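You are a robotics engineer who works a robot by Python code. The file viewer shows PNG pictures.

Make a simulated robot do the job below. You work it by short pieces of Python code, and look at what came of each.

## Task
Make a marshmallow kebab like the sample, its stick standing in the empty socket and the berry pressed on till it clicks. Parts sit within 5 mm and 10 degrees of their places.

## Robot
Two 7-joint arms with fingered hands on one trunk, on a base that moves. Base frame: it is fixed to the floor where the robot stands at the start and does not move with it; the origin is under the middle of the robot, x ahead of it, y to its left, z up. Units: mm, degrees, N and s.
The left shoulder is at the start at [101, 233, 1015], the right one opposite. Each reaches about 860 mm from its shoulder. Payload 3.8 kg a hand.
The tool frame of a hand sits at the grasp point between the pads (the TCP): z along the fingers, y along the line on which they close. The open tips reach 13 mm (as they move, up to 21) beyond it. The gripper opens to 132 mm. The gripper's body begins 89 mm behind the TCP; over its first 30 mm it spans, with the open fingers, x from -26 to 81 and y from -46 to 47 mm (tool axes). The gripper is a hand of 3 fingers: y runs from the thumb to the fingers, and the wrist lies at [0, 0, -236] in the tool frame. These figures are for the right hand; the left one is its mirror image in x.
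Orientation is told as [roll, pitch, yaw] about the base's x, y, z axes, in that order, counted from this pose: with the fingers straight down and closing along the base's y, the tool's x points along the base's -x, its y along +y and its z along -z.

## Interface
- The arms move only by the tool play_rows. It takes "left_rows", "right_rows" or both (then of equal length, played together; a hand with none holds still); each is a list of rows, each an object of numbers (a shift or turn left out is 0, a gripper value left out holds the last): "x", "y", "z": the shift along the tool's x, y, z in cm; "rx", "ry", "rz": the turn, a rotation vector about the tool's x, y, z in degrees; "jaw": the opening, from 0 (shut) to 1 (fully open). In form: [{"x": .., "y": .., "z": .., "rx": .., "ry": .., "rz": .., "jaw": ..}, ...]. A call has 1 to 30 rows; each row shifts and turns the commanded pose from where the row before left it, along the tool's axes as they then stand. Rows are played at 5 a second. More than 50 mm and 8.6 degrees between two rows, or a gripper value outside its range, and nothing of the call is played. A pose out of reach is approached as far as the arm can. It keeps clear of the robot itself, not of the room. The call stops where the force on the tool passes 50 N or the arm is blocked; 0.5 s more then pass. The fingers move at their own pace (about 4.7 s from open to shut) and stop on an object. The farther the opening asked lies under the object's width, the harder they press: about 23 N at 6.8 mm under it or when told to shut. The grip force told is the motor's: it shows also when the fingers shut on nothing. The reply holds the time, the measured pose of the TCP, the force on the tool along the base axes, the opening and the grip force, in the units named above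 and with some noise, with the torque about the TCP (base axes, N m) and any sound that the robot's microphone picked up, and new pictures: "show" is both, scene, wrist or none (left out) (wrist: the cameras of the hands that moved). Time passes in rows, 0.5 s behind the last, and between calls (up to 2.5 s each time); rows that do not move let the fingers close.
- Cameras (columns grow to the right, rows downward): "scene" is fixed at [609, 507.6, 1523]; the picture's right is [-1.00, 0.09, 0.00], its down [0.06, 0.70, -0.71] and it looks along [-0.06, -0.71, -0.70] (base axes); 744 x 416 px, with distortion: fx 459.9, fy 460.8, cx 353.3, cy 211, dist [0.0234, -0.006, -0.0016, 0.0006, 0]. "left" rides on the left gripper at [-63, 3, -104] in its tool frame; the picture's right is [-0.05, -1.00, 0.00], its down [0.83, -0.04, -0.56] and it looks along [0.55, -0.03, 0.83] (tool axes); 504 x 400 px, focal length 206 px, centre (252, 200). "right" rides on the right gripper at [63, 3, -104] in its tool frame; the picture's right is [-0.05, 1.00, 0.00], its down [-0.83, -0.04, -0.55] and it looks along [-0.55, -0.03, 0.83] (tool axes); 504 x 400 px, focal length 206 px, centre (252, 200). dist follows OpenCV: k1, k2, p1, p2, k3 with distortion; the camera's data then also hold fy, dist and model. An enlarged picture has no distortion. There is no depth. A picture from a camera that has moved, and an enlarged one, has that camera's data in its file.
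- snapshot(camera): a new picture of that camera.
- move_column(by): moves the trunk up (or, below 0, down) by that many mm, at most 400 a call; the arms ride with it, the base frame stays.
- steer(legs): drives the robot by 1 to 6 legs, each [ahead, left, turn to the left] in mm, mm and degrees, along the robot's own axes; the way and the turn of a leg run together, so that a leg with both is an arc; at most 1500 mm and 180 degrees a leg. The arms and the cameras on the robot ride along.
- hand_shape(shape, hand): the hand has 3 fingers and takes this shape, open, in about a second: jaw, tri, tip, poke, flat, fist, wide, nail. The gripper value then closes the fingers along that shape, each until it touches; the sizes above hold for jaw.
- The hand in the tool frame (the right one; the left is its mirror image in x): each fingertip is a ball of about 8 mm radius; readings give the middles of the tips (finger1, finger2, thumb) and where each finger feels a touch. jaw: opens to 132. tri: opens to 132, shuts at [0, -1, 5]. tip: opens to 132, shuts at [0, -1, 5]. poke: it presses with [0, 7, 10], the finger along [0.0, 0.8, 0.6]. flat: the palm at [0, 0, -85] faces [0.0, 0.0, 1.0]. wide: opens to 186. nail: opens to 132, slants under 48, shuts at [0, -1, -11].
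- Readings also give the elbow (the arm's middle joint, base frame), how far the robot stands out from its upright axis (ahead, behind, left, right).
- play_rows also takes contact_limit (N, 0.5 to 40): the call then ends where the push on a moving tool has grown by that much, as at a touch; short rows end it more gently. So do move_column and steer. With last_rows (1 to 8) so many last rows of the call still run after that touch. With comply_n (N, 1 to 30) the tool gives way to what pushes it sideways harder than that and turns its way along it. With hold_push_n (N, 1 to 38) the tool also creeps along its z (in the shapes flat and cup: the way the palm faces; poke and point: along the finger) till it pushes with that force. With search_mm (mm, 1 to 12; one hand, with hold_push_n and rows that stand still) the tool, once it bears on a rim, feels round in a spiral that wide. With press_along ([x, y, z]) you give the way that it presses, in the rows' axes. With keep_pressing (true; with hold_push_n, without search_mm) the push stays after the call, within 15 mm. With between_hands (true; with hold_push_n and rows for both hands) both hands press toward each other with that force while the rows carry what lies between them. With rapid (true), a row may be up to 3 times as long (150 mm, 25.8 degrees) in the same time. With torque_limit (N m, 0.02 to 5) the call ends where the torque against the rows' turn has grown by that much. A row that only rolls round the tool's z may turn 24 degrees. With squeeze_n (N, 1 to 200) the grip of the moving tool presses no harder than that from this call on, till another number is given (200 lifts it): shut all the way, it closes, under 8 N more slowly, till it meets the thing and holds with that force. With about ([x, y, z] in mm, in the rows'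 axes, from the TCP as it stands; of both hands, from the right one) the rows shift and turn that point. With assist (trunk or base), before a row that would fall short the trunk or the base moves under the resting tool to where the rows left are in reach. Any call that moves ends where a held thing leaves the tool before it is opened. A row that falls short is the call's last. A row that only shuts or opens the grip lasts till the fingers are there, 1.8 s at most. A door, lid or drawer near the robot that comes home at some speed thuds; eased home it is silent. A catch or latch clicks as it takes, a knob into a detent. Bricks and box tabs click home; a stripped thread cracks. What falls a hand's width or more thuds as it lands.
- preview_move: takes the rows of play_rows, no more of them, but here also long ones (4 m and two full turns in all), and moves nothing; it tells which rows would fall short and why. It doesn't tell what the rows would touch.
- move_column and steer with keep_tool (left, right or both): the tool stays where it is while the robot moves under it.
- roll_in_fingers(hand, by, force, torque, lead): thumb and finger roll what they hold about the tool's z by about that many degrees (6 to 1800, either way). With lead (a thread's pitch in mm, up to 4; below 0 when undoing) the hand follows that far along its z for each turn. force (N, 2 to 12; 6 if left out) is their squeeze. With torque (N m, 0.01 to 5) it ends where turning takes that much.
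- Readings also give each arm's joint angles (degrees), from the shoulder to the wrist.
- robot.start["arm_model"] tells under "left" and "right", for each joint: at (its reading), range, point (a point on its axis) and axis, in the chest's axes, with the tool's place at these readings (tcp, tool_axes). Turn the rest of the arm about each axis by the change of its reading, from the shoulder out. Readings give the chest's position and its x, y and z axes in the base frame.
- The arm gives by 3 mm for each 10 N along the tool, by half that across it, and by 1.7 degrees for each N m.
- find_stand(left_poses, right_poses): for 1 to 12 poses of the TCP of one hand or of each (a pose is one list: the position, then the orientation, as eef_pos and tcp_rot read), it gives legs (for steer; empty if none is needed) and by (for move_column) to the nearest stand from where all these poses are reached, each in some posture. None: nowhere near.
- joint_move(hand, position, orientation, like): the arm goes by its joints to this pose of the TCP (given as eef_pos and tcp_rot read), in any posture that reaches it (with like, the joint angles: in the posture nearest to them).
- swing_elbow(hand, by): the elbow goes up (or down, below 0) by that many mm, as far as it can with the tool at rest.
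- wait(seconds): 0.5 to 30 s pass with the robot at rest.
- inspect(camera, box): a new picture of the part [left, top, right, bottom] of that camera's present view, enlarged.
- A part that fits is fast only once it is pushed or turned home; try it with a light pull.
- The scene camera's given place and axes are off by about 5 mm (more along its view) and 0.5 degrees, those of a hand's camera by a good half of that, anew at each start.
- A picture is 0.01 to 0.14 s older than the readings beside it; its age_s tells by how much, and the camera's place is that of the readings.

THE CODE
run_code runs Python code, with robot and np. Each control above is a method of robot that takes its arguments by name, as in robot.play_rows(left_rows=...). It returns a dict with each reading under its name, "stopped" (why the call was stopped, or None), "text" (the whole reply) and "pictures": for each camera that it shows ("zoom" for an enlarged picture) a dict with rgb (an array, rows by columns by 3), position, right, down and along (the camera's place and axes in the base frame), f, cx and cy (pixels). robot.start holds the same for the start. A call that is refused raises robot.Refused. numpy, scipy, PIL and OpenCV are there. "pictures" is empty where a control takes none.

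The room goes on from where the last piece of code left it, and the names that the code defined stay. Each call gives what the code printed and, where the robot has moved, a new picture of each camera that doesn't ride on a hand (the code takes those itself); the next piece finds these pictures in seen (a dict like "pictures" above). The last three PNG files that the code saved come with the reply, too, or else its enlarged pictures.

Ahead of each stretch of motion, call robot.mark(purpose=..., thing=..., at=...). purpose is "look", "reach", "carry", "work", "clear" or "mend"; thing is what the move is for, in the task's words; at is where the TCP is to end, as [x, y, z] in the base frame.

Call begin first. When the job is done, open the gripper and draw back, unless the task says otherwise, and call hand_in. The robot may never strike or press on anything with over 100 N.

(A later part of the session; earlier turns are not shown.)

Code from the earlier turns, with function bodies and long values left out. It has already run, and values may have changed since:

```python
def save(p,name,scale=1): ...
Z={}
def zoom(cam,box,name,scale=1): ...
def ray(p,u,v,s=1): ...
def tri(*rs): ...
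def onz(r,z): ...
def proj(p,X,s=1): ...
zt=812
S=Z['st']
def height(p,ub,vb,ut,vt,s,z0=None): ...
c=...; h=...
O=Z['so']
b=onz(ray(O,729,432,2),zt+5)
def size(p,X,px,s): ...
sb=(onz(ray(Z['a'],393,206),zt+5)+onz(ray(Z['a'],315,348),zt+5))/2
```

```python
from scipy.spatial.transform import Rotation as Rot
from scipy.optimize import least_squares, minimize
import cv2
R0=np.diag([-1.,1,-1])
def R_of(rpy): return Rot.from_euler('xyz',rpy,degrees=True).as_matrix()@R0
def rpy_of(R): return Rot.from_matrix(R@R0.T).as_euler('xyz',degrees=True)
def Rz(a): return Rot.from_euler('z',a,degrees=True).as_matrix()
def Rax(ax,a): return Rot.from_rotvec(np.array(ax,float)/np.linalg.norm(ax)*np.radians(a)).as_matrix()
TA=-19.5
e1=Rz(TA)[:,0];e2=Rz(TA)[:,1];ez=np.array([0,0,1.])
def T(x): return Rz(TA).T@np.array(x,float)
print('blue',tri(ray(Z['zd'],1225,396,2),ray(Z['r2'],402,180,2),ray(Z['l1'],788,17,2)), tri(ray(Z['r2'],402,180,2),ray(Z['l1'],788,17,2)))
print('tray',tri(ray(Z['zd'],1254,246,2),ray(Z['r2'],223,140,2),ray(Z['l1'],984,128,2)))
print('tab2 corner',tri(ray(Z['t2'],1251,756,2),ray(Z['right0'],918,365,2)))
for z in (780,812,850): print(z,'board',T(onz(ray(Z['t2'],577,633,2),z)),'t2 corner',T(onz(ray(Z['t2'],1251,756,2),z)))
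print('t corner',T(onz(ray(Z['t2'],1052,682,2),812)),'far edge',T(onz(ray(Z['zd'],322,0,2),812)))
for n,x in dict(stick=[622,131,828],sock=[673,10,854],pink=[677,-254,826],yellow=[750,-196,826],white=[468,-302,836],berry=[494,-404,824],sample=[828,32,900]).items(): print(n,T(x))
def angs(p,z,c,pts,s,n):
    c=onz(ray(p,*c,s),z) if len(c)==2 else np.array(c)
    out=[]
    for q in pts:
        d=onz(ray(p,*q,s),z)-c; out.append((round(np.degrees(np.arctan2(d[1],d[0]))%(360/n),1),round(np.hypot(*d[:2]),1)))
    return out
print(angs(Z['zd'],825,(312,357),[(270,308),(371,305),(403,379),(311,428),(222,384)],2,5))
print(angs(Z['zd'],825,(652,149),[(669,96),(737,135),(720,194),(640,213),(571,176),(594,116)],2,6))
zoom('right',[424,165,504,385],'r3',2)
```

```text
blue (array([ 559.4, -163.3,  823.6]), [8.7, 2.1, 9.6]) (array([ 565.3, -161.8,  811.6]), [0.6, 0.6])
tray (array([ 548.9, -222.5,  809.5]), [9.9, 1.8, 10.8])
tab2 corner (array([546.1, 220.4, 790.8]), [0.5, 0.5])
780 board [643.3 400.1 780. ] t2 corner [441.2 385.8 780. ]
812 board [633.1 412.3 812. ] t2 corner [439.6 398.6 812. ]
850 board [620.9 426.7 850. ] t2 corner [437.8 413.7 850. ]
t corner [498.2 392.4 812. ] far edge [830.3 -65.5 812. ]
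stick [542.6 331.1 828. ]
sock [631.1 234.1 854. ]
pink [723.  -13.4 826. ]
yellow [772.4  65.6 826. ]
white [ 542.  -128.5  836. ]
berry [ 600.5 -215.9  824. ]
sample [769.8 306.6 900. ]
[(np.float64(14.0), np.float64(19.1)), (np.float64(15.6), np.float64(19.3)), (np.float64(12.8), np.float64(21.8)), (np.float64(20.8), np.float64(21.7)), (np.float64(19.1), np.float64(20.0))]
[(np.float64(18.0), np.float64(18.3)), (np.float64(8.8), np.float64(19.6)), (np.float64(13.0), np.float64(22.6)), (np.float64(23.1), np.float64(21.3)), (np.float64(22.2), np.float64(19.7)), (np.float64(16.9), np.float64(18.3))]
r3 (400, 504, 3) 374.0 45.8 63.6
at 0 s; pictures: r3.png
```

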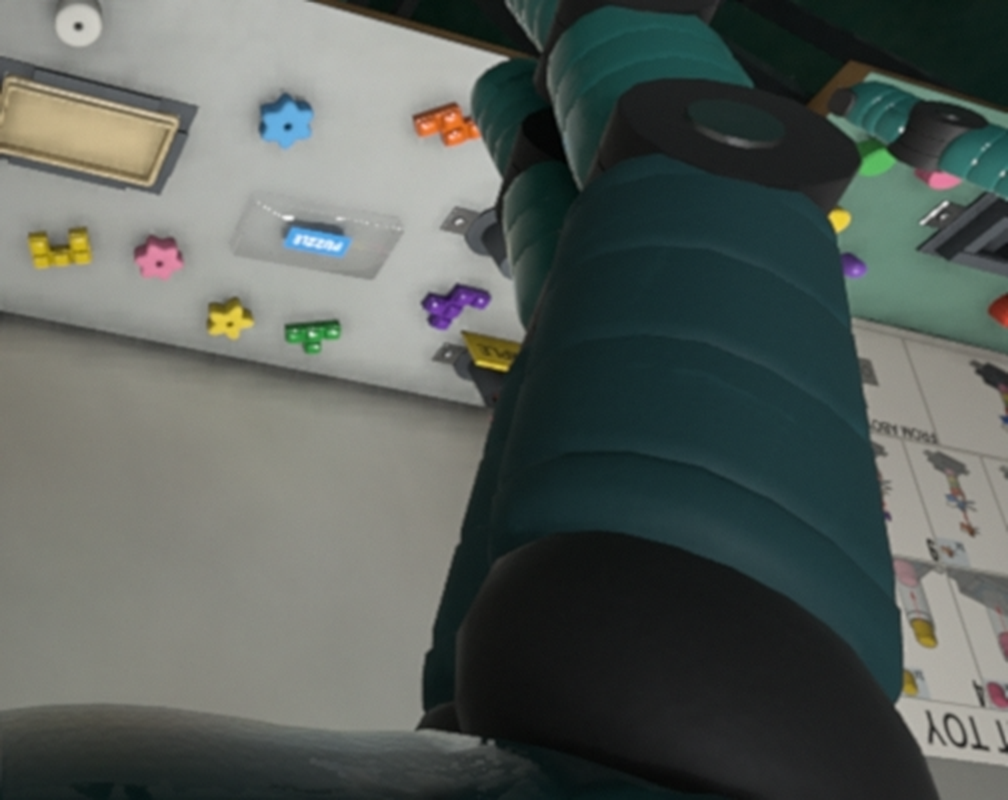

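```python
CAM={}  # picture name -> camera
for n in Z: CAM[n]='scene'
for n in ['r1','r2','r3','right0']: CAM[n]='right'
for n in ['l1','left0']: CAM[n]='left'
def zoom(cam,box,name,scale=2):
    r=robot.inspect(camera=cam,box=[int(round(b)) for b in box]);p=r['pictures']['zoom'];Z[name]=p;CAM[name]=cam
    p['rd']={k:v for k,v in r.items() if k not in('pictures','text')}
    if scale: save(p,name+'.png',scale)
    return p
OBS=[('white','c',547.5,197.5,1),('white','be',849,567,2),('white','r1',586,290,2),
('berry','be',601,214,2),('berry','r1',317,351,2),
('pink','zd',652,149,2),('pink','r2',145,455,2),('yellow','zd',312,357,2),('yellow','r2',286,576,2),
('blue','zd',1225,396,2),('blue','r2',402,180,2),('blue','l1',788,17,2),
('cn','be',1290,206,2),('cn','r1',242,41,2),('cf','c',154,19,1),('cf','r1',157,711,2),
('bolt1','so',820,201,2),('bolt1','r2',747,372,2),('bolts1','s',910,440,2),('bolts1','r2',722,637,2),
('tr1','zd',1254,246,2),('tr1','r2',223,140,2),('tr1','l1',987,128,2),('tr2','zd',909,186,2),('tr2','r2',146,317,2),
('tr3','be',622,445,2),('tr3','r1',446,340,2),('tr4','be',132,365,2),('tr4','r1',405,502,2)]
LEVEL=[['tr1','tr2','tr3','tr4'],['pink','yellow','blue'],['bolt1','bolts1'],['cn','cf']]
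ERR={c:np.zeros(6) for c in['scene','left','right']}
def cor(name,err=None):
    p=Z[name]; e=(err or ERR)[CAM[name]]
    M=np.stack([p['right'],p['down'],p['along']],1)
    M2=M@Rot.from_rotvec(np.radians(e[3:])).as_matrix()
    q=dict(p); q.update(position=p['position']+M@e[:3],right=M2[:,0],down=M2[:,1],along=M2[:,2]); return q
KNOWN=[] # (X, pic,u,v,s,sigma)
def BA(verbose=True):
    global ERR,P
    names=sorted({o[0] for o in OBS}); 
    X0=[tri(*[ray(cor(o[1]),*o[2:5]) for o in OBS if o[0]==n])[0] for n in names]
    def un(x): return {c:x[6*i:6*i+6] for i,c in enumerate(['scene','left','right'])},{n:x[18+3*i:21+3*i] for i,n in enumerate(names)}
    def res(x):
        err,P=un(x); r=[]
        C={n:cor(n,err) for n in {o[1] for o in OBS}|{k[1] for k in KNOWN}}
        for n,pn,u,v,s in OBS:
            p=C[pn]; d=(P[n]-p['position'])@p['along']
            r+=list((proj(p,P[n],s)-[u,v])/s/p['f']*d/(0.5 if CAM[pn]=='scene' else 0.3+d*0.0008))
        for X,pn,u,v,s,sg in KNOWN:
            p=C[pn]; d=(X-p['position'])@p['along']
            r+=list((proj(p,X,s)-[u,v])/s/p['f']*d/sg)
        for L in LEVEL:
            zs=np.array([P[n][2] for n in L if n in P]); r+=list((zs-zs.mean())/0.3)
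        r+=list(err['scene']/[5,5,8,.5,.5,.5])+list(err['left']/[3,3,4,.3,.3,.3])+list(err['right']/[3,3,4,.3,.3,.3])
        return np.array(r)
    s=least_squares(res,np.concatenate([ERR['scene'],ERR['left'],ERR['right']]+X0),loss='soft_l1',f_scale=2)
    ERR,P=un(s.x)
    if verbose:
        for c in ERR: print(c,np.round(ERR[c],2).tolist())
        sd=np.sqrt(np.diag(np.linalg.inv(s.jac.T@s.jac)))
        for i,n in enumerate(names): print(n,P[n],sd[18+3*i:21+3*i])
        rr=res(s.x); print('big',[(o[0],o[1],np.round(rr[2*i:2*i+2],1).tolist()) for i,o in enumerate(OBS) if np.abs(rr[2*i:2*i+2]).max()>2])
BA()
st=robot.start
RL=R_of(st['left_tcp_rot']);pl=np.array(st['left_eef_pos'])
for t in st['left_fingertips']: print(proj(Z['lh'],pl+RL@t,2),proj(cor('lh'),pl+RL@t,2))
def frame(x,z):
    z=np.array(z,float)/np.linalg.norm(z); x=np.array(x,float); x=x-z*(x@z); x/=np.linalg.norm(x); return np.stack([x,np.cross(z,x),z],1)
th=np.radians(15)
RG=frame(e2,-ez*np.cos(th)+e2*np.sin(th))
def RI(hd): return frame(-ez,Rz(hd)[:,0]*np.cos(th)-ez*np.sin(th))
def pose(p,R): return [float(v) for v in list(p)+list(rpy_of(R))]
LP=[pose([625,135,820],RG),pose([625,135,900],RG),pose([677,14,855],RI(-55))]
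RP=[pose(p,R_of([0,0,-10])) for p in([677,14,960],[677,14,870],[682,-250,812],[755,-192,812],[472,-298,815],[498,-400,815])]
print(robot.find_stand(left_poses=LP,right_poses=RP)['text'])
```

```text
scene [0.74, 0.68, -0.4, -0.97, -0.5, -0.11]
left [0.06, 0.4, -1.26, -0.01, -0.01, 0.1]
right [-0.17, -0.21, 1.2, 0.04, 0.16, 0.23]
berry [ 504.2 -407.7  807.9] [3.1 4.4 4.8]
blue [ 564.8 -161.5  813.3] [2.9 3.1 4.5]
bolt1 [669.1 -17.1 802.7] [3.4 3.3 4.8]
bolts1 [826.5   7.1 802.5] [4.6 3.5 4.9]
cf [ 701.9 -524.1  797.1] [4.2 5.7 5. ]
cn [ 387.4 -414.2  797. ] [2.9 4.4 5.1]
pink [ 689.5 -250.2  813.4] [3.6 3.7 4.6]
tr1 [ 554.2 -221.1  799.3] [2.9 3.4 4.6]
tr2 [ 631.8 -248.1  799.3] [3.3 3.6 4.7]
tr3 [ 506.  -358.3  799.4] [3.  4.  4.7]
tr4 [ 583.4 -385.7  799.4] [3.3 4.3 4.7]
white [ 477.2 -300.7  820.9] [2.8 3.6 4.5]
yellow [ 762.6 -191.   813.3] [4.1 3.6 4.6]
big []
[681.  752.1] [698.7 706.5]
[777.7 744.1] [795.6 698.8]
[599.6 325.4] [620.  280.5]
legs: [[225.0, 150.0, 0.0]]
by: 0.0
at 0 s; pictures: scene
```

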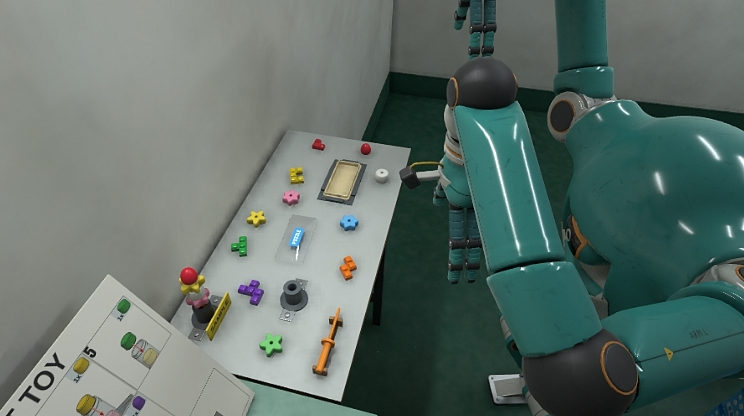

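```python
for t,uv in zip(st['left_fingertips'],[(707,705),(801,699),(626,280)]): KNOWN.append((pl+RL@t,'lh',*uv,2,1.5))
BA(False); print(ERR,P['tr1'],P['pink'])
AM=st['arm_model']
def fk(h,q,pts=False):
    m=AM[h]; R=np.eye(3); t=np.zeros(3); J=[]
    for i in range(7):
        a=np.array(m['axis'][i]);p=np.array(m['point'][i]); J.append((R@p+t,R@a))
        Ri=Rot.from_rotvec(a*np.radians(q[i]-m['at'][i])).as_matrix()
        t=t+R@(p-Ri@p); R=R@Ri
    out=R@m['tcp']+t, R@np.array(m['tool_axes']).T
    return out+(J,) if pts else out
CH0=np.array(st['chest position']);CA0=np.array(st['chest axes']).T
def chest(stand): return np.array([stand[0],stand[1],0])+Rz(stand[2])@CH0, Rz(stand[2])@CA0
def ik(h,p,R,q0,ch):
    c,A=ch; pt=A.T@(np.array(p)-c); Rt=A.T@R; rg=np.array(AM[h]['range']); mid=rg.mean(1); hw=(rg[:,1]-rg[:,0])/2
    def f(q):
        pp,RR=fk(h,q); return np.concatenate([pp-pt,300*Rot.from_matrix(RR@Rt.T).as_rotvec(),0.01*(q-q0),0.5*((q-mid)/hw)**5])
    s=least_squares(f,np.clip(q0,rg[:,0]+.1,rg[:,1]-.1),bounds=(rg[:,0],rg[:,1]),max_nfev=40)
    return s.x,np.linalg.norm(s.fun[:6])
def interp(p0,Ra,p1,Rb,t): return np.array(p0)*(1-t)+np.array(p1)*t, Ra@Rot.from_rotvec(Rot.from_matrix(Ra.T@Rb).as_rotvec()*t).as_matrix()
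def track(h,q,ch,W,n=4):
    q=np.array(q,float); p,R=fk(h,q); p=ch[0]+ch[1]@p; R=ch[1]@R
    for name,p1,R1 in W:
        em=0
        for t in np.linspace(0,1,n+1)[1:]:
            q,e=ik(h,*interp(p,R,p1,R1,t),q,ch); em=max(em,e)
        p,R=p1,R1; print('  ',h,name,np.round(q),round(em,1),'elbow',np.round(ch[0]+ch[1]@fk(h,q,True)[2][3][0]))
for sT,hd in [((190,130),-19.5),((200,200),-19.5),((190,150),0)]:
    s=Rz(TA)@[*sT,0]; stand=(s[0],s[1],hd); print(stand); ch=chest(stand)
    track('left',st['left_joint angles'],ch,[('pre',[630,140,880],RG),('g',[630,140,818],RG),('up',[630,140,880],RG),('ins',[683,20,850],RI(-55))])
    Rd=R_of([0,0,-10])
    track('right',st['right_joint angles'],ch,[('pink',[690,-250,812],Rd),('top',[683,20,950],Rd),('low',[683,20,870],Rd),('white',[477,-300,815],Rd),('yel',[762,-191,812],Rd),('berry',[504,-408,812],Rd)])
```

```text
{'scene': array([-0.8,  1. ,  0.1, -1. , -0.5, -0.1]), 'left': array([ 0.1, -0.1, -1.9,  0. , -0. ,  0.1]), 'right': array([-0.5,  0.4,  2.2,  0. ,  0.1,  0.2])} [ 555.5 -221.8  798.7] [ 690.8 -250.9  812.7]
(np.float64(222.49677500790412), np.float64(59.120090587566715), -19.5)
   left pre [136.  78. -82. 137. -69.  99. -93.] 0.0 elbow [ 670.  375. 1127.]
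   left g [134.  76. -93. 140. -79.  91. -90.] 0.0 elbow [ 679.  365. 1115.]
   left up [143.  78. -89. 137. -68.  96. -94.] 0.0 elbow [ 663.  375. 1144.]
   left ins [  27.   37.    0.  144. -139.   50.  -86.] 44.9 elbow [460. 424. 724.]
   right pink [-52. 147.  90.  98. -77.  77. 138.] 48.5 elbow [ 387. -442. 1085.]
   right top [-28. 147.  90. 116. -60.  66. 159.] 190.8 elbow [ 366. -417. 1165.]
   right low [-38. 147.  90. 121. -70.  61. 162.] 193.6 elbow [ 379. -428. 1133.]
   right white [-37. 122.  74. 133. -76.  77. 146.] 118.0 elbow [ 255. -491. 1110.]
   right yel [-52. 147.  90. 100. -78.  68. 140.] 121.9 elbow [ 387. -441. 1086.]
   right berry [-37. 116.  69. 117. -76.  79. 123.] 55.5 elbow [ 223. -499. 1098.]
(np.float64(255.28967006518988), np.float64(121.76692637168149), -19.5)
   left pre [139.  63. -81. 133. -66.  97. -81.] 0.0 elbow [ 725.  357. 1136.]
   left g [137.  61. -91. 135. -75.  89. -79.] 0.0 elbow [ 732.  345. 1122.]
   left up [144.  63. -87. 133. -65.  94. -83.] 0.0 elbow [ 716.  358. 1156.]
   left ins [  27.  -22.   -0.  144. -157.   75. -130.] 54.1 elbow [347. 204. 698.]
   right pink [-53. 147.  90.  92. -77.  82. 131.] 2.1 elbow [ 420. -380. 1080.]
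   right top [-28. 147.  90. 115. -59.  73. 158.] 135.0 elbow [ 399. -354. 1166.]
   right low [-38. 147.  90. 119. -69.  67. 160.] 136.9 elbow [ 412. -365. 1133.]
   right white [-34. 108.  71. 133. -77.  82. 134.] 62.4 elbow [ 215. -439. 1088.]
   right yel [-52. 147.  90.  95. -78.  74. 135.] 73.7 elbow [ 420. -379. 1083.]
   right berry [-37. 107.  68. 113. -78.  82. 112.] 9.0 elbow [ 209. -440. 1084.]
(np.float64(229.17291219257953), np.float64(77.97292040941029), 0)
   left pre [ 141.   49.  -84.  118.  -72.   96. -102.] 0.0 elbow [ 621.  380. 1141.]
   left g [ 139.   46.  -93.  120.  -78.   88. -100.] 0.0 elbow [ 629.  370. 1125.]
   left up [ 145.   49.  -89.  118.  -70.   93. -103.] 0.0 elbow [ 613.  377. 1159.]
   left ins [  65.   47.  -44.  140. -162.   51.  -49.] 0.0 elbow [522. 484. 802.]
   right pink [ -4. 134.  27. 110. -61.  63. 136.] 0.0 elbow [ 455. -388. 1171.]
   right top [-30. 147.  90. 108. -61.  84. 171.] 62.5 elbow [ 527. -324. 1159.]
   right low [-39. 147.  89. 112. -69.  77. 172.] 62.4 elbow [ 541. -330. 1128.]
   right white [-58.  84.  90. 144. -77.  82. 139.] 10.7 elbow [ 241. -472. 1091.]
   right yel [-41. 141.  71.  92. -69.  76. 141.] 0.0 elbow [ 525. -361. 1113.]
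   right berry [-38.  77.  73. 128. -83.  93. 119.] 0.0 elbow [ 214. -477. 1027.]
at 0 s; pictures: none, as the robot has not moved
```

```python
import time
def rodr(a,t):
    K=np.array([[0,-a[2],a[1]],[a[2],0,-a[0]],[-a[1],a[0],0]]); return np.eye(3)+np.sin(t)*K+(1-np.cos(t))*K@K
AMn={h:{k:np.array(v,float) for k,v in AM[h].items()} for h in AM}
for h in AMn: AMn[h]['axis']/=np.linalg.norm(AMn[h]['axis'],axis=1)[:,None]
def fk(h,q,pts=False):
    m=AMn[h]; R=np.eye(3); t=np.zeros(3); J=[]
    for i in range(7):
        a=m['axis'][i];p=m['point'][i]; J.append((R@p+t,R@a))
        Ri=rodr(a,np.radians(q[i]-m['at'][i])); t=t+R@(p-Ri@p); R=R@Ri
    out=R@m['tcp']+t, R@m['tool_axes'].T
    return out+(J,) if pts else out
def ik(h,p,R,q0,ch,it=40):
    c,A=ch; pt=A.T@(np.array(p)-c); Rt=A.T@R; rg=AMn[h]['range']; q=np.array(q0,float)
    for k in range(it):
        pp,RR,J=fk(h,q,True); e=np.concatenate([pt-pp,300*cv2.Rodrigues(Rt@RR.T)[0].ravel()])
        o=np.array([j[0] for j in J]);a=np.array([j[1] for j in J])
        Jm=np.vstack([np.cross(a,pp-o).T,300*a.T])*np.pi/180
        Ji=Jm.T@np.linalg.inv(Jm@Jm.T+0.02*np.eye(6))
        g=np.exp(-(q-rg[:,0])/12)-np.exp(-(rg[:,1]-q)/12); g=g/(np.abs(g).sum()+0.02)*12*(k<it-6)
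        dq=Ji@e+(np.eye(7)-Ji@Jm)@g; dq*=min(1,20/np.abs(dq).max()); q=np.clip(q+dq,rg[:,0],rg[:,1])
    return q,np.linalg.norm(e)
def marg(h,q): rg=AMn[h]['range']; return np.minimum(q-rg[:,0],rg[:,1]-q).min()
rng=np.random.default_rng(0)
def sols(h,p,R,ch,n=20):
    out=[];rg=AMn[h]['range']
    for k in range(n):
        q,e=ik(h,p,R,rng.uniform(rg[:,0],rg[:,1]),ch,60)
        if e<1 and not any(np.abs(q-o).max()<25 for o in out): out.append(q)
    return sorted(out,key=lambda q:-marg(h,q))
t0=time.time()
s=Rz(TA)@[140,150,0]; ch=chest((s[0],s[1],-10))
for name,h,p,R in [('g','left',[630,140,818],RG),('ins','left',[683,20,850],RI(-55)),('ins','left',[683,20,850],RI(-75)),('pink','right',[690,-250,812],Rd),('top','right',[683,20,950],Rd),('white','right',[477,-300,815],Rd),('yel','right',[762,-191,812],Rd)]:
    print(name)
    for q in sols(h,p,R,ch)[:4]: print('   ',np.round(q),round(marg(h,q)),np.round(ch[0]+ch[1]@fk(h,q,True)[2][3][0]))
print(time.time()-t0)
```

```text
g
    [ 138.   57.  -96.  119.  -78.   88. -101.] 25 [ 619.  370. 1126.]
ins
    [  44.   14.   -8.  138. -149.   70.  -96.] 6 [408. 340. 685.]
    [ 47.  29. -16. 138.  29. -62. 100.] 6 [448. 406. 714.]
    [ 61.  56. -37. 139.  17. -49. 137.] 5 [526. 493. 826.]
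    [ 131.   68. -121.  140.  156.   53.   32.] 4 [ 607.  443. 1086.]
ins
    [ 49.  27.  -4. 126.  65. -65.  69.] 18 [460. 398. 717.]
    [  50.   37.  -10.  126. -113.   55. -106.] 18 [476. 439. 743.]
    [  67.   69.  -42.  128. -118.   21.  -80.] 16 [538. 526. 893.]
    [ 77.  74. -55. 128.  48. -13. 118.] 16 [550. 529. 935.]
pink
    [127.  75. -93.  96. -77.  81. 136.] 34 [ 435. -401. 1087.]
    [125.  75. -90.  96. 103. -82. -44.] 33 [ 435. -403. 1082.]
    [145. -11. 120.  95.  79.  83.  39.] 12 [ 522.   -4. 1080.]
    [ 138.  -14.  109.   96.  -95.  -90. -142.] 9 [ 526.   -0. 1044.]
top
    [145.  42. -85.  83. 115. -93. -18.] 22 [ 522. -230. 1157.]
    [153.  42. -97.  83. -57.  86. 158.] 14 [ 506. -221. 1190.]
white
    [-24. 107.  60. 131. -77.  83. 140.] 13 [ 231. -467. 1083.]
    [ 12. 104.  27. 132. 103. -87. -39.] 12 [ 233. -473. 1061.]
    [ 46. 124. -16. 135. -69.  68. 135.] 9 [ 232. -437. 1155.]
    [ 52. 120. -20. 135. 109. -71. -43.] 9 [ 231. -447. 1137.]
yel
    [130.  58. -96.  77. -73.  81. 134.] 34 [ 501. -332. 1086.]
    [126.  58. -89.  77. 103. -84. -45.] 31 [ 502. -336. 1071.]
    [143. -11. 119.  76.  79.  85.  57.] 12 [ 526.   -8. 1067.]
1.802903413772583
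at 0 s; pictures: none, as the robot has not moved
```

```python
robot.mark(purpose='reach',thing='stick',at=[559,171,1017])
r=robot.steer(legs=[[125,100,0]]); print(r['text']); last=r
def snap(c,name,scale=2):
    r=robot.snapshot(camera=c); p=r['pictures'][c]; Z[name]=p; CAM[name]=c
    p['rd']={k:v for k,v in r.items() if k not in('pictures','text')}
    if scale: save(p,name+'.png',scale)
    return p
snap('left','L1');snap('right','R1')
```

```text
clock: 1.9
left_eef_pos: [559.0, 170.1, 1017.9]
left_tcp_rot: [0.0, -0.1, 0.0]
left_ft_force: [0.1, 0.0, -0.2]
left_moment: [-0.02, 0.02, -0.02]
left_gripper_width: 131.8
left_grasp_force: 0.0
left_shape: jaw
left_fingertips: [[-12.2, 74.0, 4.9], [12.1, 73.5, 5.2], [-0.3, -74.6, 4.3]]
left_joint angles: [132.8, 52.4, -52.9, 100.9, -66.7, 115.2, -3.1]
left_elbow: [512.1, 431.7, 1118.3]
right_eef_pos: [459.9, -185.2, 1141.2]
right_tcp_rot: [0.0, -0.1, 0.1]
right_ft_force: [0.3, -0.2, 0.6]
right_moment: [0.0, 0.01, -0.01]
right_gripper_width: 131.8
right_grasp_force: 0.1
right_shape: jaw
right_fingertips: [[12.5, 73.6, 4.5], [-12.2, 73.6, 4.9], [0.1, -74.3, 3.9]]
right_joint angles: [44.2, 143.7, 24.6, 95.8, -31.1, 109.9, 126.3]
right_elbow: [228.6, -335.5, 1253.0]
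trunk travel left (down, up): [-304.0, 177.0]
robot x, y, heading: [122.0, 98.8, 0.0]
stands out: [521.0, 288.0, 402.0, 513.0]
chest position: [179.8, 99.9, 1006.1]
chest axes: [[0.8453, 0.0014, -0.5342], [-0.0018, 1.0, -0.0002], [0.5342, 0.0011, 0.8453]]
at 2 s; pictures: scene, L1.png, R1.png
```

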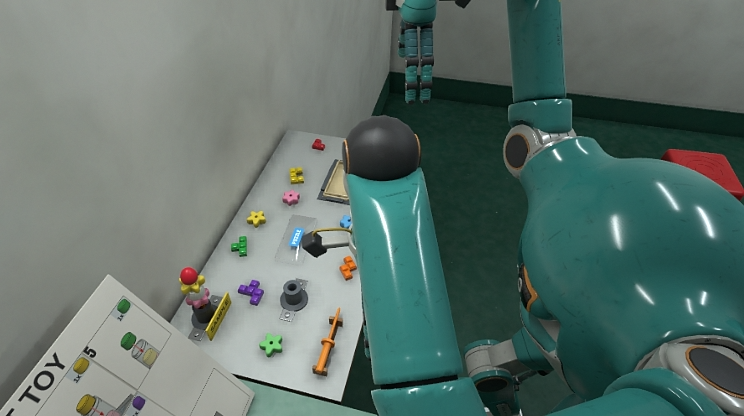

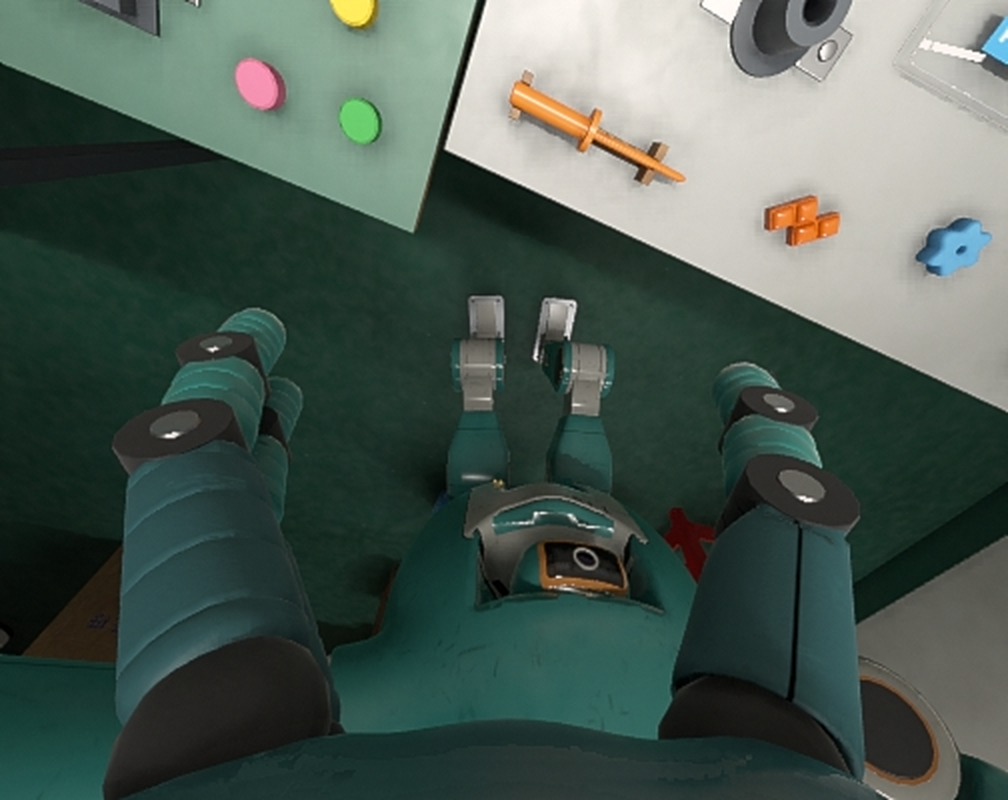

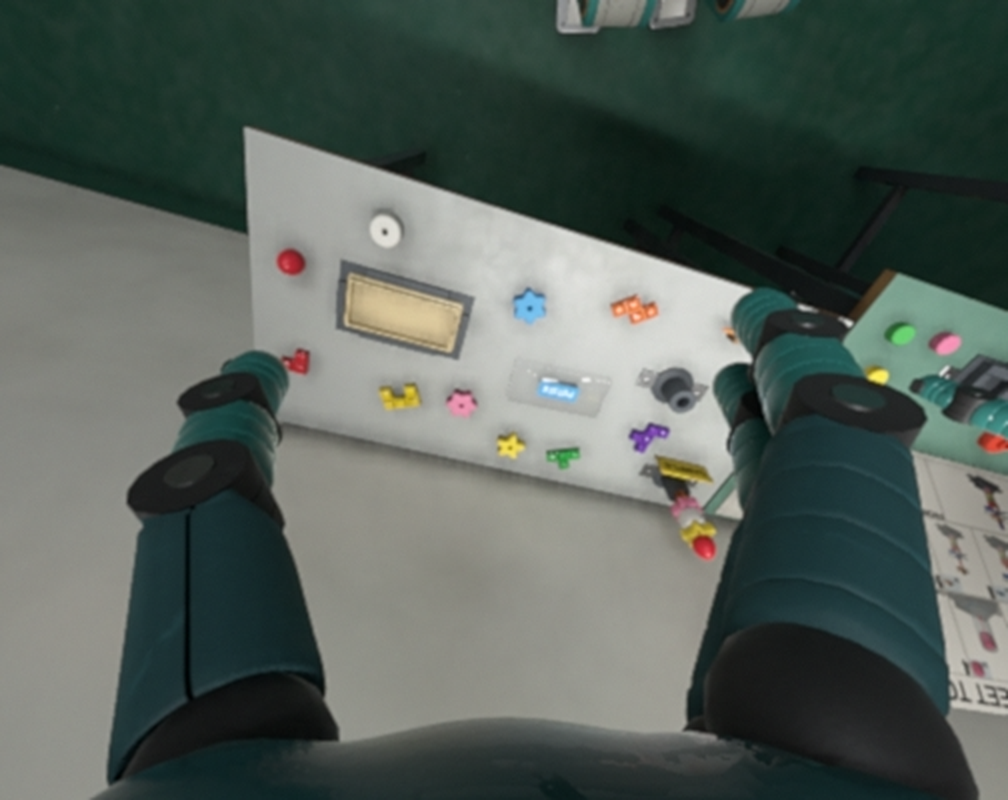

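```python
zoom('left',[248,25,350,100],'L1a')
zoom('left',[345,0,504,145],'L1b')
zoom('right',[300,175,380,285],'R1a')
```

```text
at 2 s; pictures: L1a.png, L1b.png, R1a.png
```

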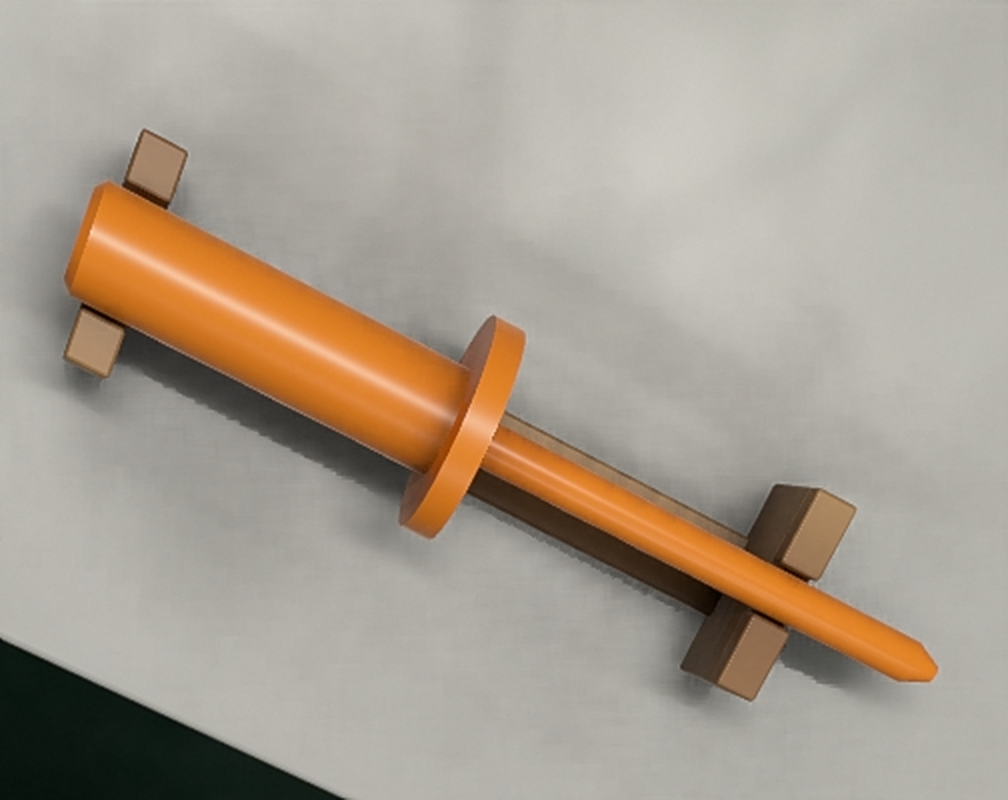

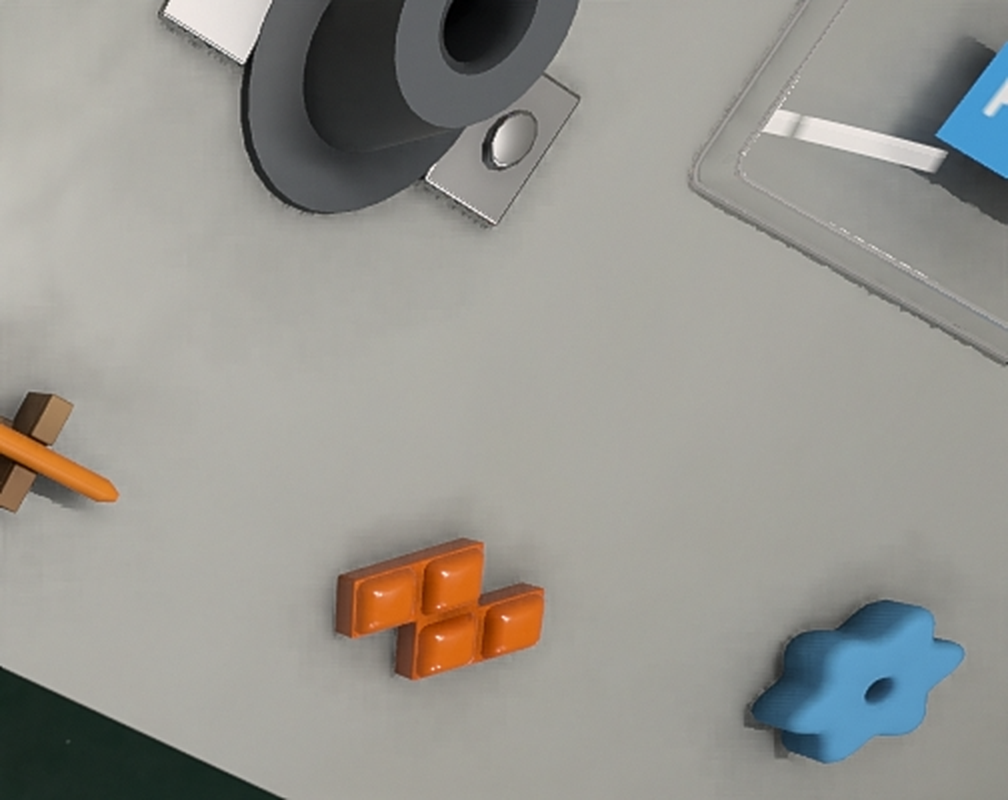

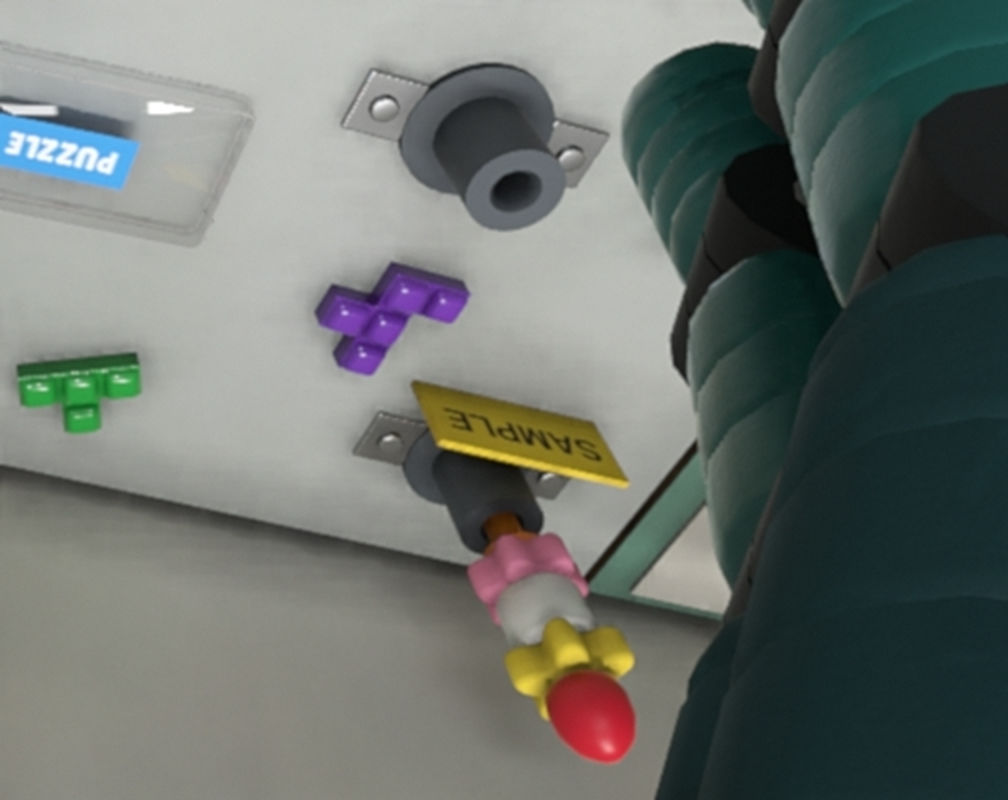

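```python
zoom('right',[115,55,245,185],'R1b')
zoom('right',[210,135,290,240],'R1c')
zoom('scene',[380,20,470,110],'rh')
```

```text
at 2 s; pictures: R1b.png, R1c.png, rh.png
```

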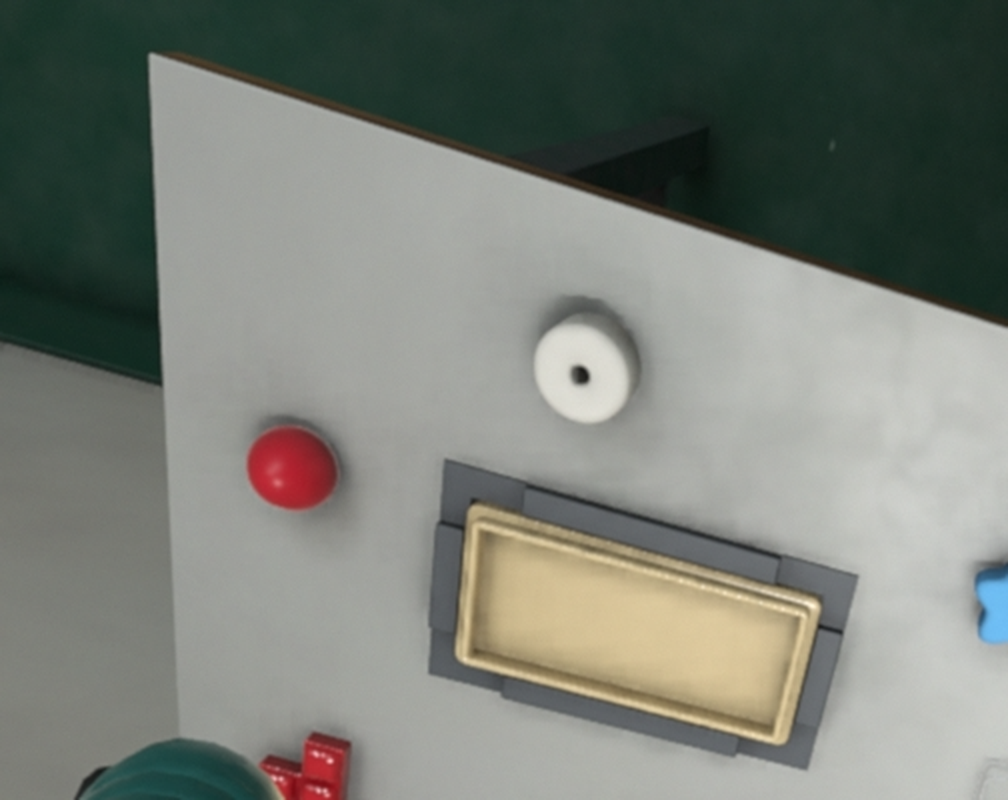

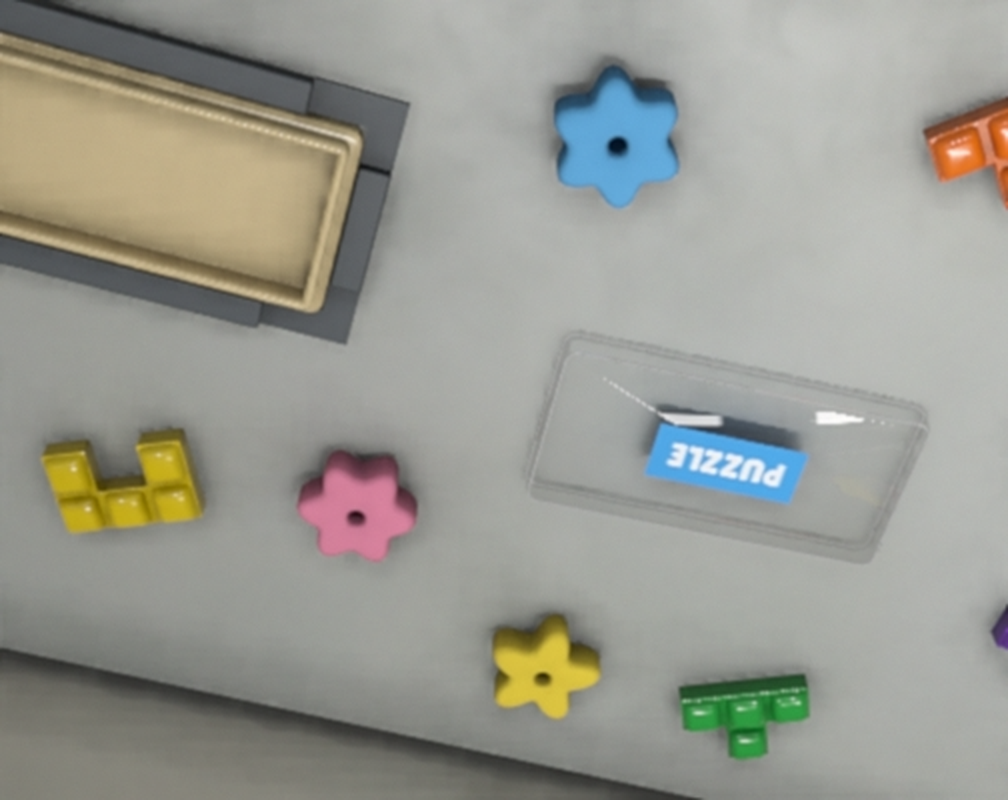

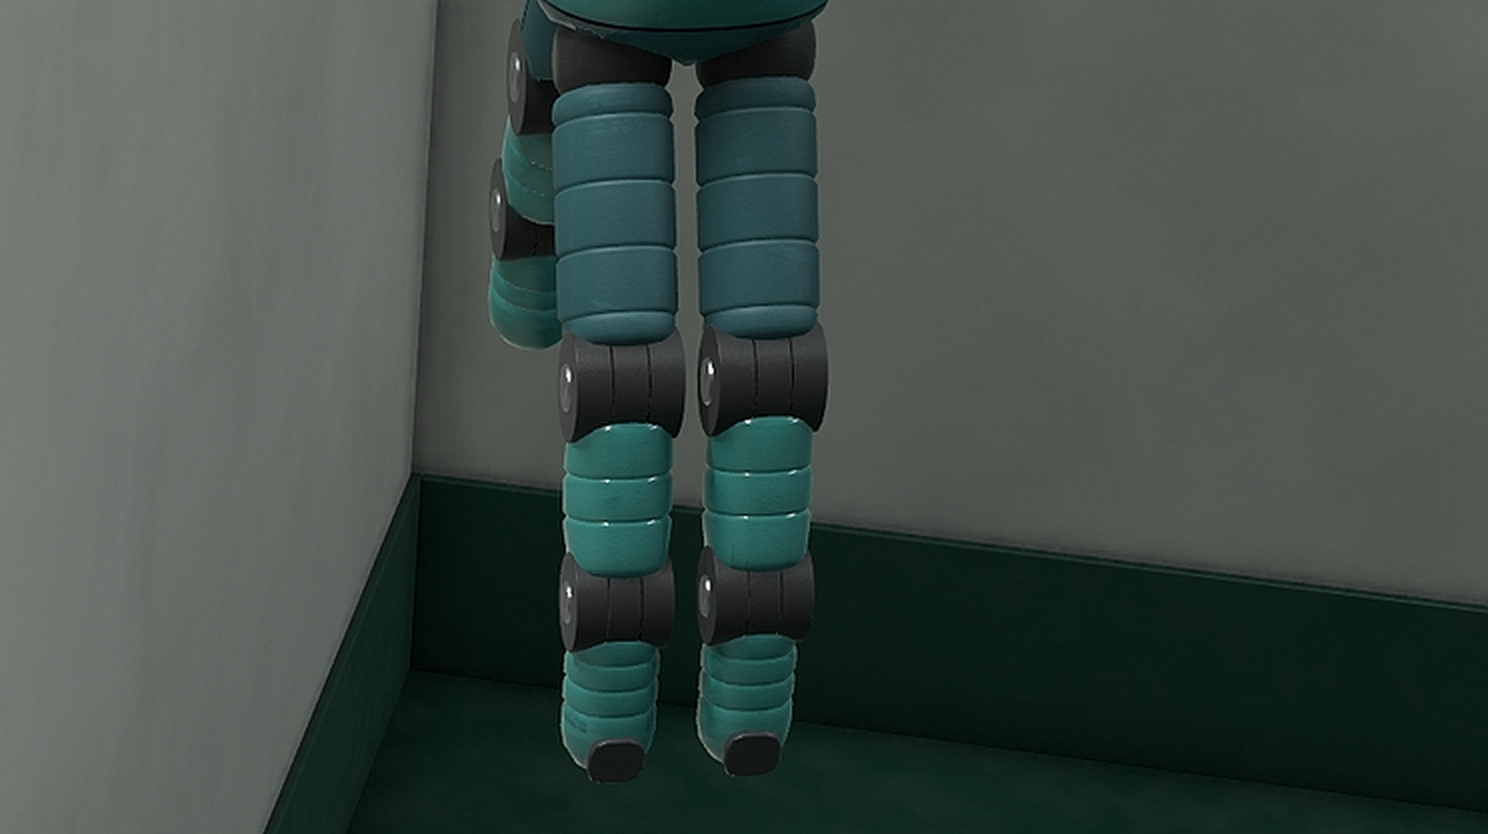

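```python
OBS+=[('white','R1b',580,375,2),('berry','R1b',293,467,2),('cn','R1b',149,53,2),('tr3','R1b',445,460,2),('tr4','R1b',429,673,2),('tr1','R1c',410,102,2),('tr2','R1c',346,344,2),
('blue','R1c',618,146,2),('pink','R1c',356,518,2),('yellow','R1c',543,679,2),('blue','L1b',879,691,2),('bolt1','L1b',514,138,2),('bolt1','R1a',385,109,2),('bolts1','R1a',391,442,2),
('sock','so',703,265,2),('sock','R1a',516,190,2),('bolt2','so',634,646,2),('bolt2','R1a',571,159,2),
('tabA','so',922,177,2),('tabA','L1b',497,224,2),('tabA','R1a',372,70,2),('tabB','so',761,144,2),('tabB','L1b',580,98,2),('tabB','R1a',342,126,2),
('tabC','so',700,738,2),('tabC','L1b',163,14,2),('tabC','R1a',610,134,2),
('sberry','s',620,180,2),('sberry','R1a',592,715,2),('sg1','s',1045,357,2),('sg1','R1a',438,447,2),('sg2','s',814,783,2),('sg2','R1a',628,486,2),
('tip','st',849,27,2),('tip','L1a',936,670,2),('ra','st',742,120,2),('ra','L1a',856,507,2),('rb','st',888,150,2),('rb','L1a',752,701,2),
('rc','st',557,666,2),('rc','L1a',188,152,2),('rd','st',715,702,2),('rd','L1a',107,378,2),('hend','st',619,742,2),('hend','L1a',80,235,2),('col','st',721,422,2),('col','L1a',463,427,2),
('tc','t2',1052,682,2),('tc','L1',445,150,2)]
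LEVEL=[['tr1','tr2','tr3','tr4'],['pink','yellow','blue'],['bolt1','bolts1','bolt2'],['cn','cf','tc'],['tabA','tabB','tabC'],['ra','rb'],['rc','rd'],['sg1','sg2']]
def hp(r,h): return np.array(r[h+'_eef_pos'],float),R_of(r[h+'_tcp_rot'])
p,R=hp(last,'right')
for t in last['right_fingertips']: print(proj(cor('rh'),p+R@t,2))
for t,uv in zip(last['right_fingertips'],[(744,722),(608,728),(531,308)]): KNOWN.append((p+R@t,'rh',*uv,2,1.2))
BA()
print(np.linalg.norm(P['tip']-P['hend']),np.linalg.norm(P['col']-P['hend']))
```

```text
[749.3 697.5]
[602.5 706.9]
[534.3 283.1]
scene [0.94, -2.0, -5.53, -1.06, -0.66, -0.2]
left [-1.5, -1.16, -4.75, -0.05, 0.13, 0.04]
right [1.06, 2.52, 0.95, -0.19, 0.31, -0.06]
berry [ 507.7 -404.7  812.2] [1.4 2.1 1.9]
blue [ 567.5 -159.   817.4] [1.2 1.9 1.8]
bolt1 [671.5 -14.3 807.4] [1.2 1.9 2. ]
bolt2 [695.4  54.  807.4] [1.2 1.9 2.1]
bolts1 [828.6  10.8 807.3] [1.5 2.  2.1]
cf [ 705.9 -520.4  801.6] [1.8 2.4 1.9]
cn [ 391.2 -411.8  801.4] [1.4 2.1 1.9]
col [624.2 122.2 819.2] [1.1 1.9 2.9]
hend [640.9 171.5 819.2] [1.1 1.7 2.6]
pink [ 692.5 -247.4  817.5] [1.4 2.  1.8]
ra [618.6  71.3 821.1] [1.1 2.  2.9]
rb [596.1  78.8 821.1] [1.1 2.  2.9]
rc [649.4 159.4 820. ] [1.1 1.7 2.4]
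rd [626.8 167.1 820.1] [1.1 1.7 2.4]
sberry [839.9  45.3 927.6] [1.4 1.9 2. ]
sg1 [800.5  16.6 837.3] [1.5 2.  2.2]
sg2 [826.3  92.1 837.4] [1.5 1.9 2.2]
sock [683.3  20.  842.4] [1.2 1.9 2.1]
tabA [657.5 -19.4 804.8] [1.2 1.9 2. ]
tabB [679.4 -26.7 804.8] [1.2 1.9 2. ]
tabC [687.1  66.4 804.9] [1.2 1.8 2.1]
tc [608.2 214.5 801.5] [1.1 1.7 1.9]
tip [600.9  55.  819.8] [1.1 2.4 3.8]
tr1 [ 557.2 -218.7  803.3] [1.2 1.9 1.8]
tr2 [ 634.8 -245.5  803.4] [1.3 2.  1.8]
tr3 [ 509.5 -356.   803.5] [1.3 2.1 1.8]
tr4 [ 586.8 -383.   803.5] [1.4 2.2 1.8]
white [ 480.4 -298.5  824.9] [1.2 2.  1.7]
yellow [ 765.5 -187.9  817.5] [1.4 2.  1.9]
big []
123.22101294901569 52.055535307074365
at 2 s; pictures: none, as the robot has not moved
```

```python
def read(n=6):
    rs=[robot.snapshot(camera='left') for _ in range(n)]; r=dict(rs[-1])
    for h in('left','right'):
        r[h+'_eef_pos']=np.mean([x[h+'_eef_pos'] for x in rs],0)
        r[h+'_ft_force']=np.mean([x[h+'_ft_force'] for x in rs],0)
        r[h+'_tcp_rot']=rpy_of(Rot.from_matrix([R_of(x[h+'_tcp_rot']) for x in rs]).mean().as_matrix())
    return r
def ease(n,a=0.25):
    t=(np.arange(n)+0.5)/n; v=np.minimum(1,np.minimum(t,1-t)/a+0.1); return np.cumsum(v)/v.sum()
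def bez(C,t):
    C=[np.array(c,float) for c in C]
    while len(C)>1: C=[a*(1-t)+b*t for a,b in zip(C[:-1],C[1:])]
    return C[0]
def path(C,Ra,Rb,n,r0=0,r1=1):
    rv=Rot.from_matrix(Ra.T@Rb).as_rotvec()
    return [(bez(C,t),Ra@Rot.from_rotvec(rv*np.clip((t-r0)/(r1-r0),0,1)).as_matrix()) for t in ease(n)]
def rows(p,R,poses,jaw=None):
    out=[]
    for p1,R1 in poses:
        d=R.T@(p1-p)/10; w=Rot.from_matrix(R.T@R1).as_rotvec(degrees=True)
        o=dict(zip(['x','y','z','rx','ry','rz'],[float(v) for v in list(d)+list(w)]))
        if jaw is not None: o['jaw']=float(jaw)
        out.append(o); p,R=p1,R1
    return out
def show(r,h):
    print('stopped:',r['stopped'])
    for l in r['text'].split('\n'):
        if l.startswith(h) or not l.startswith(('left','right','trunk','stands','chest axes')): print(l)
a=robot.snapshot(camera='left');b=robot.snapshot(camera='left');print(a.keys()); print(a.get('left_eef_pos'),b.get('left_eef_pos'),a['pictures']['left']['position'],b['pictures']['left']['position'])
ax=P['tip']-P['hend'];ax[2]=0;ax/=np.linalg.norm(ax)
G=P['hend']+ax*75; RG=frame(-ax,-ez); th=0
p,R=hp(last,'left'); pre=G+[0,0,45]
rw=rows(p,R,path([p,pre+[0,0,60],pre],R,RG,18),jaw=0.22)
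print(max(np.linalg.norm([o['rx'],o['ry'],o['rz']]) for o in rw))
SK=P['sock']
print(robot.preview_move(left_rows=rows(p,R,[(pre,RG),(G,RG),(pre,RG),(SK+[0,0,90],RI(-65)),(SK+[0,0,38],RI(-65)),(SK+[0,0,38]-RI(-65)[:,2]*100,RI(-65))]))['text'])
ch=(np.array(last['chest position']),np.array(last['chest axes']).T)
track('left',last['left_joint angles'],ch,[('pre',pre,RG),('g',G,RG),('up',pre,RG),('ab',SK+[0,0,90],RI(-70)),('ins',SK+[0,0,38],RI(-70)),('back',SK+[0,0,38]-RI(-70)[:,2]*100,RI(-70))],8)
```

```text
dict_keys(['stopped', 'text', 'taken', 'pictures'])
None None [ 620.1  174.4 1121. ] [ 620.1  174.4 1121. ]
7.5888050661228865
every row is in reach
left fingertips at the last pose, as now bent (base frame): [[710.0, 138.0, 892.0], [710.0, 138.0, 868.0], [574.0, 75.0, 880.0]]
   left pre [ 137.   45.  -87.   95.  -72.   85. -121.] 0.0 elbow [ 529.  386. 1118.]
   left g [ 133.   44.  -88.   97.  -76.   81. -119.] 0.0 elbow [ 536.  386. 1094.]
   left up [ 137.   45.  -87.   95.  -72.   85. -121.] 0.0 elbow [ 529.  386. 1118.]
   left ab [  79.   50.  -42.  112. -103.   17.  -99.] 0.0 elbow [466. 498. 859.]
   left ins [  79.   52.  -51.  109.  -89.    7. -115.] 0.0 elbow [463. 506. 862.]
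   left back [  51.   44.  -15.  118.  -84.   34. -130.] 0.0 elbow [361. 520. 768.]
at 2 s; pictures: scene
```

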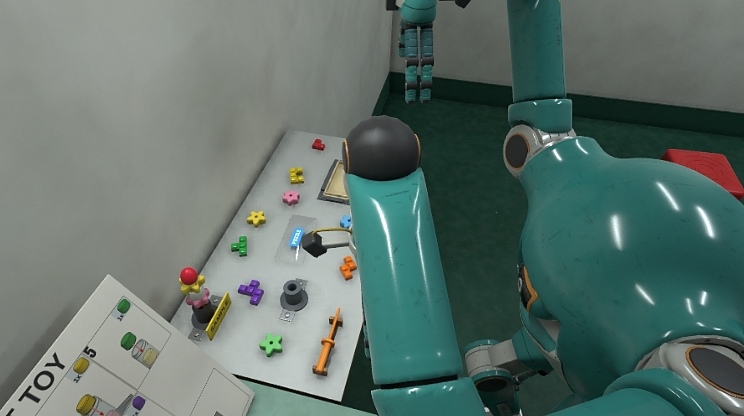

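```python
MNT={}
for h in('left','right'):
    p,R=hp(st,h); c=Z[h+'0']; M=np.stack([c['right'],c['down'],c['along']],1); MNT[h]=(R.T@(c['position']-p),R.T@M); print(MNT[h][0],np.round(MNT[h][1],4).tolist())
def tool_of(c,h):
    M=np.stack([c['right'],c['down'],c['along']],1); R=Rot.from_matrix(M@MNT[h][1].T).as_matrix(); return c['position']-R@MNT[h][0],R
def now(h): return tool_of(robot.snapshot(camera=h)['pictures'][h],h)
p,R=now('right'); print(p,rpy_of(R))
KNOWN=KNOWN[:3]
for t,uv in zip(last['right_fingertips'],[(744,722),(608,728),(531,308)]): KNOWN.append((p+R@t,'rh',*uv,2,1.2))
BA(False)
ax=P['tip']-P['hend'];ax[2]=0;ax/=np.linalg.norm(ax)
G=P['hend']+ax*75; RG=frame(-ax,-ez); pre=G+[0,0,45]; print(G)
p,R=now('left'); print(p,rpy_of(R))
robot.mark(purpose='reach',thing='stick',at=[float(v) for v in G])
last=robot.play_rows(left_rows=rows(p,R,path([p,pre+[0,0,60],pre],R,RG,18),jaw=0.2)); show(last,'left')
print(pre,rpy_of(RG))
snap('left','L2');zoom('left',[172,100,332,300],'L2a');
```

```text
[ -62.9    3.1 -103.5] [[-0.0548, 0.8306, 0.5542], [-0.9984, -0.0458, -0.0304], [0.0001, -0.555, 0.8319]]
[  62.5    3.8 -103.6] [[-0.0509, -0.8319, -0.5526], [0.9987, -0.0414, -0.0296], [0.0017, -0.5534, 0.8329]]
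[ 459.3 -185.8 1140.7] [ 0.1 -0.1  0. ]
[616.3 100.4 819.2]
[ 557.4  171.3 1017.4] [-0.  -0.1 -0. ]
stopped: None
clock: 5.7
left_eef_pos: [617.2, 99.6, 863.0]
left_tcp_rot: [0.1, 0.0, -108.9]
left_ft_force: [1.1, 0.4, -0.5]
left_moment: [0.03, 0.03, 0.0]
left_gripper_width: 27.8
left_grasp_force: 0.2
left_shape: jaw
left_fingertips: [[-12.2, 20.9, 5.1], [11.2, 21.8, 4.9], [0.1, -24.0, 4.3]]
left_joint angles: [125.8, 42.4, -70.6, 94.7, -81.3, 96.4, -117.8]
left_elbow: [541.3, 385.9, 1061.7]
left joints allow a turn about the tool's z of: [50.0, -310.0]
robot x, y, heading: [122.3, 99.0, 0.0]
chest position: [179.7, 99.8, 1006.8]
[616.3 100.4 864.2] [   0.    0. -109.]
at 6 s; pictures: scene, L2.png, L2a.png
```

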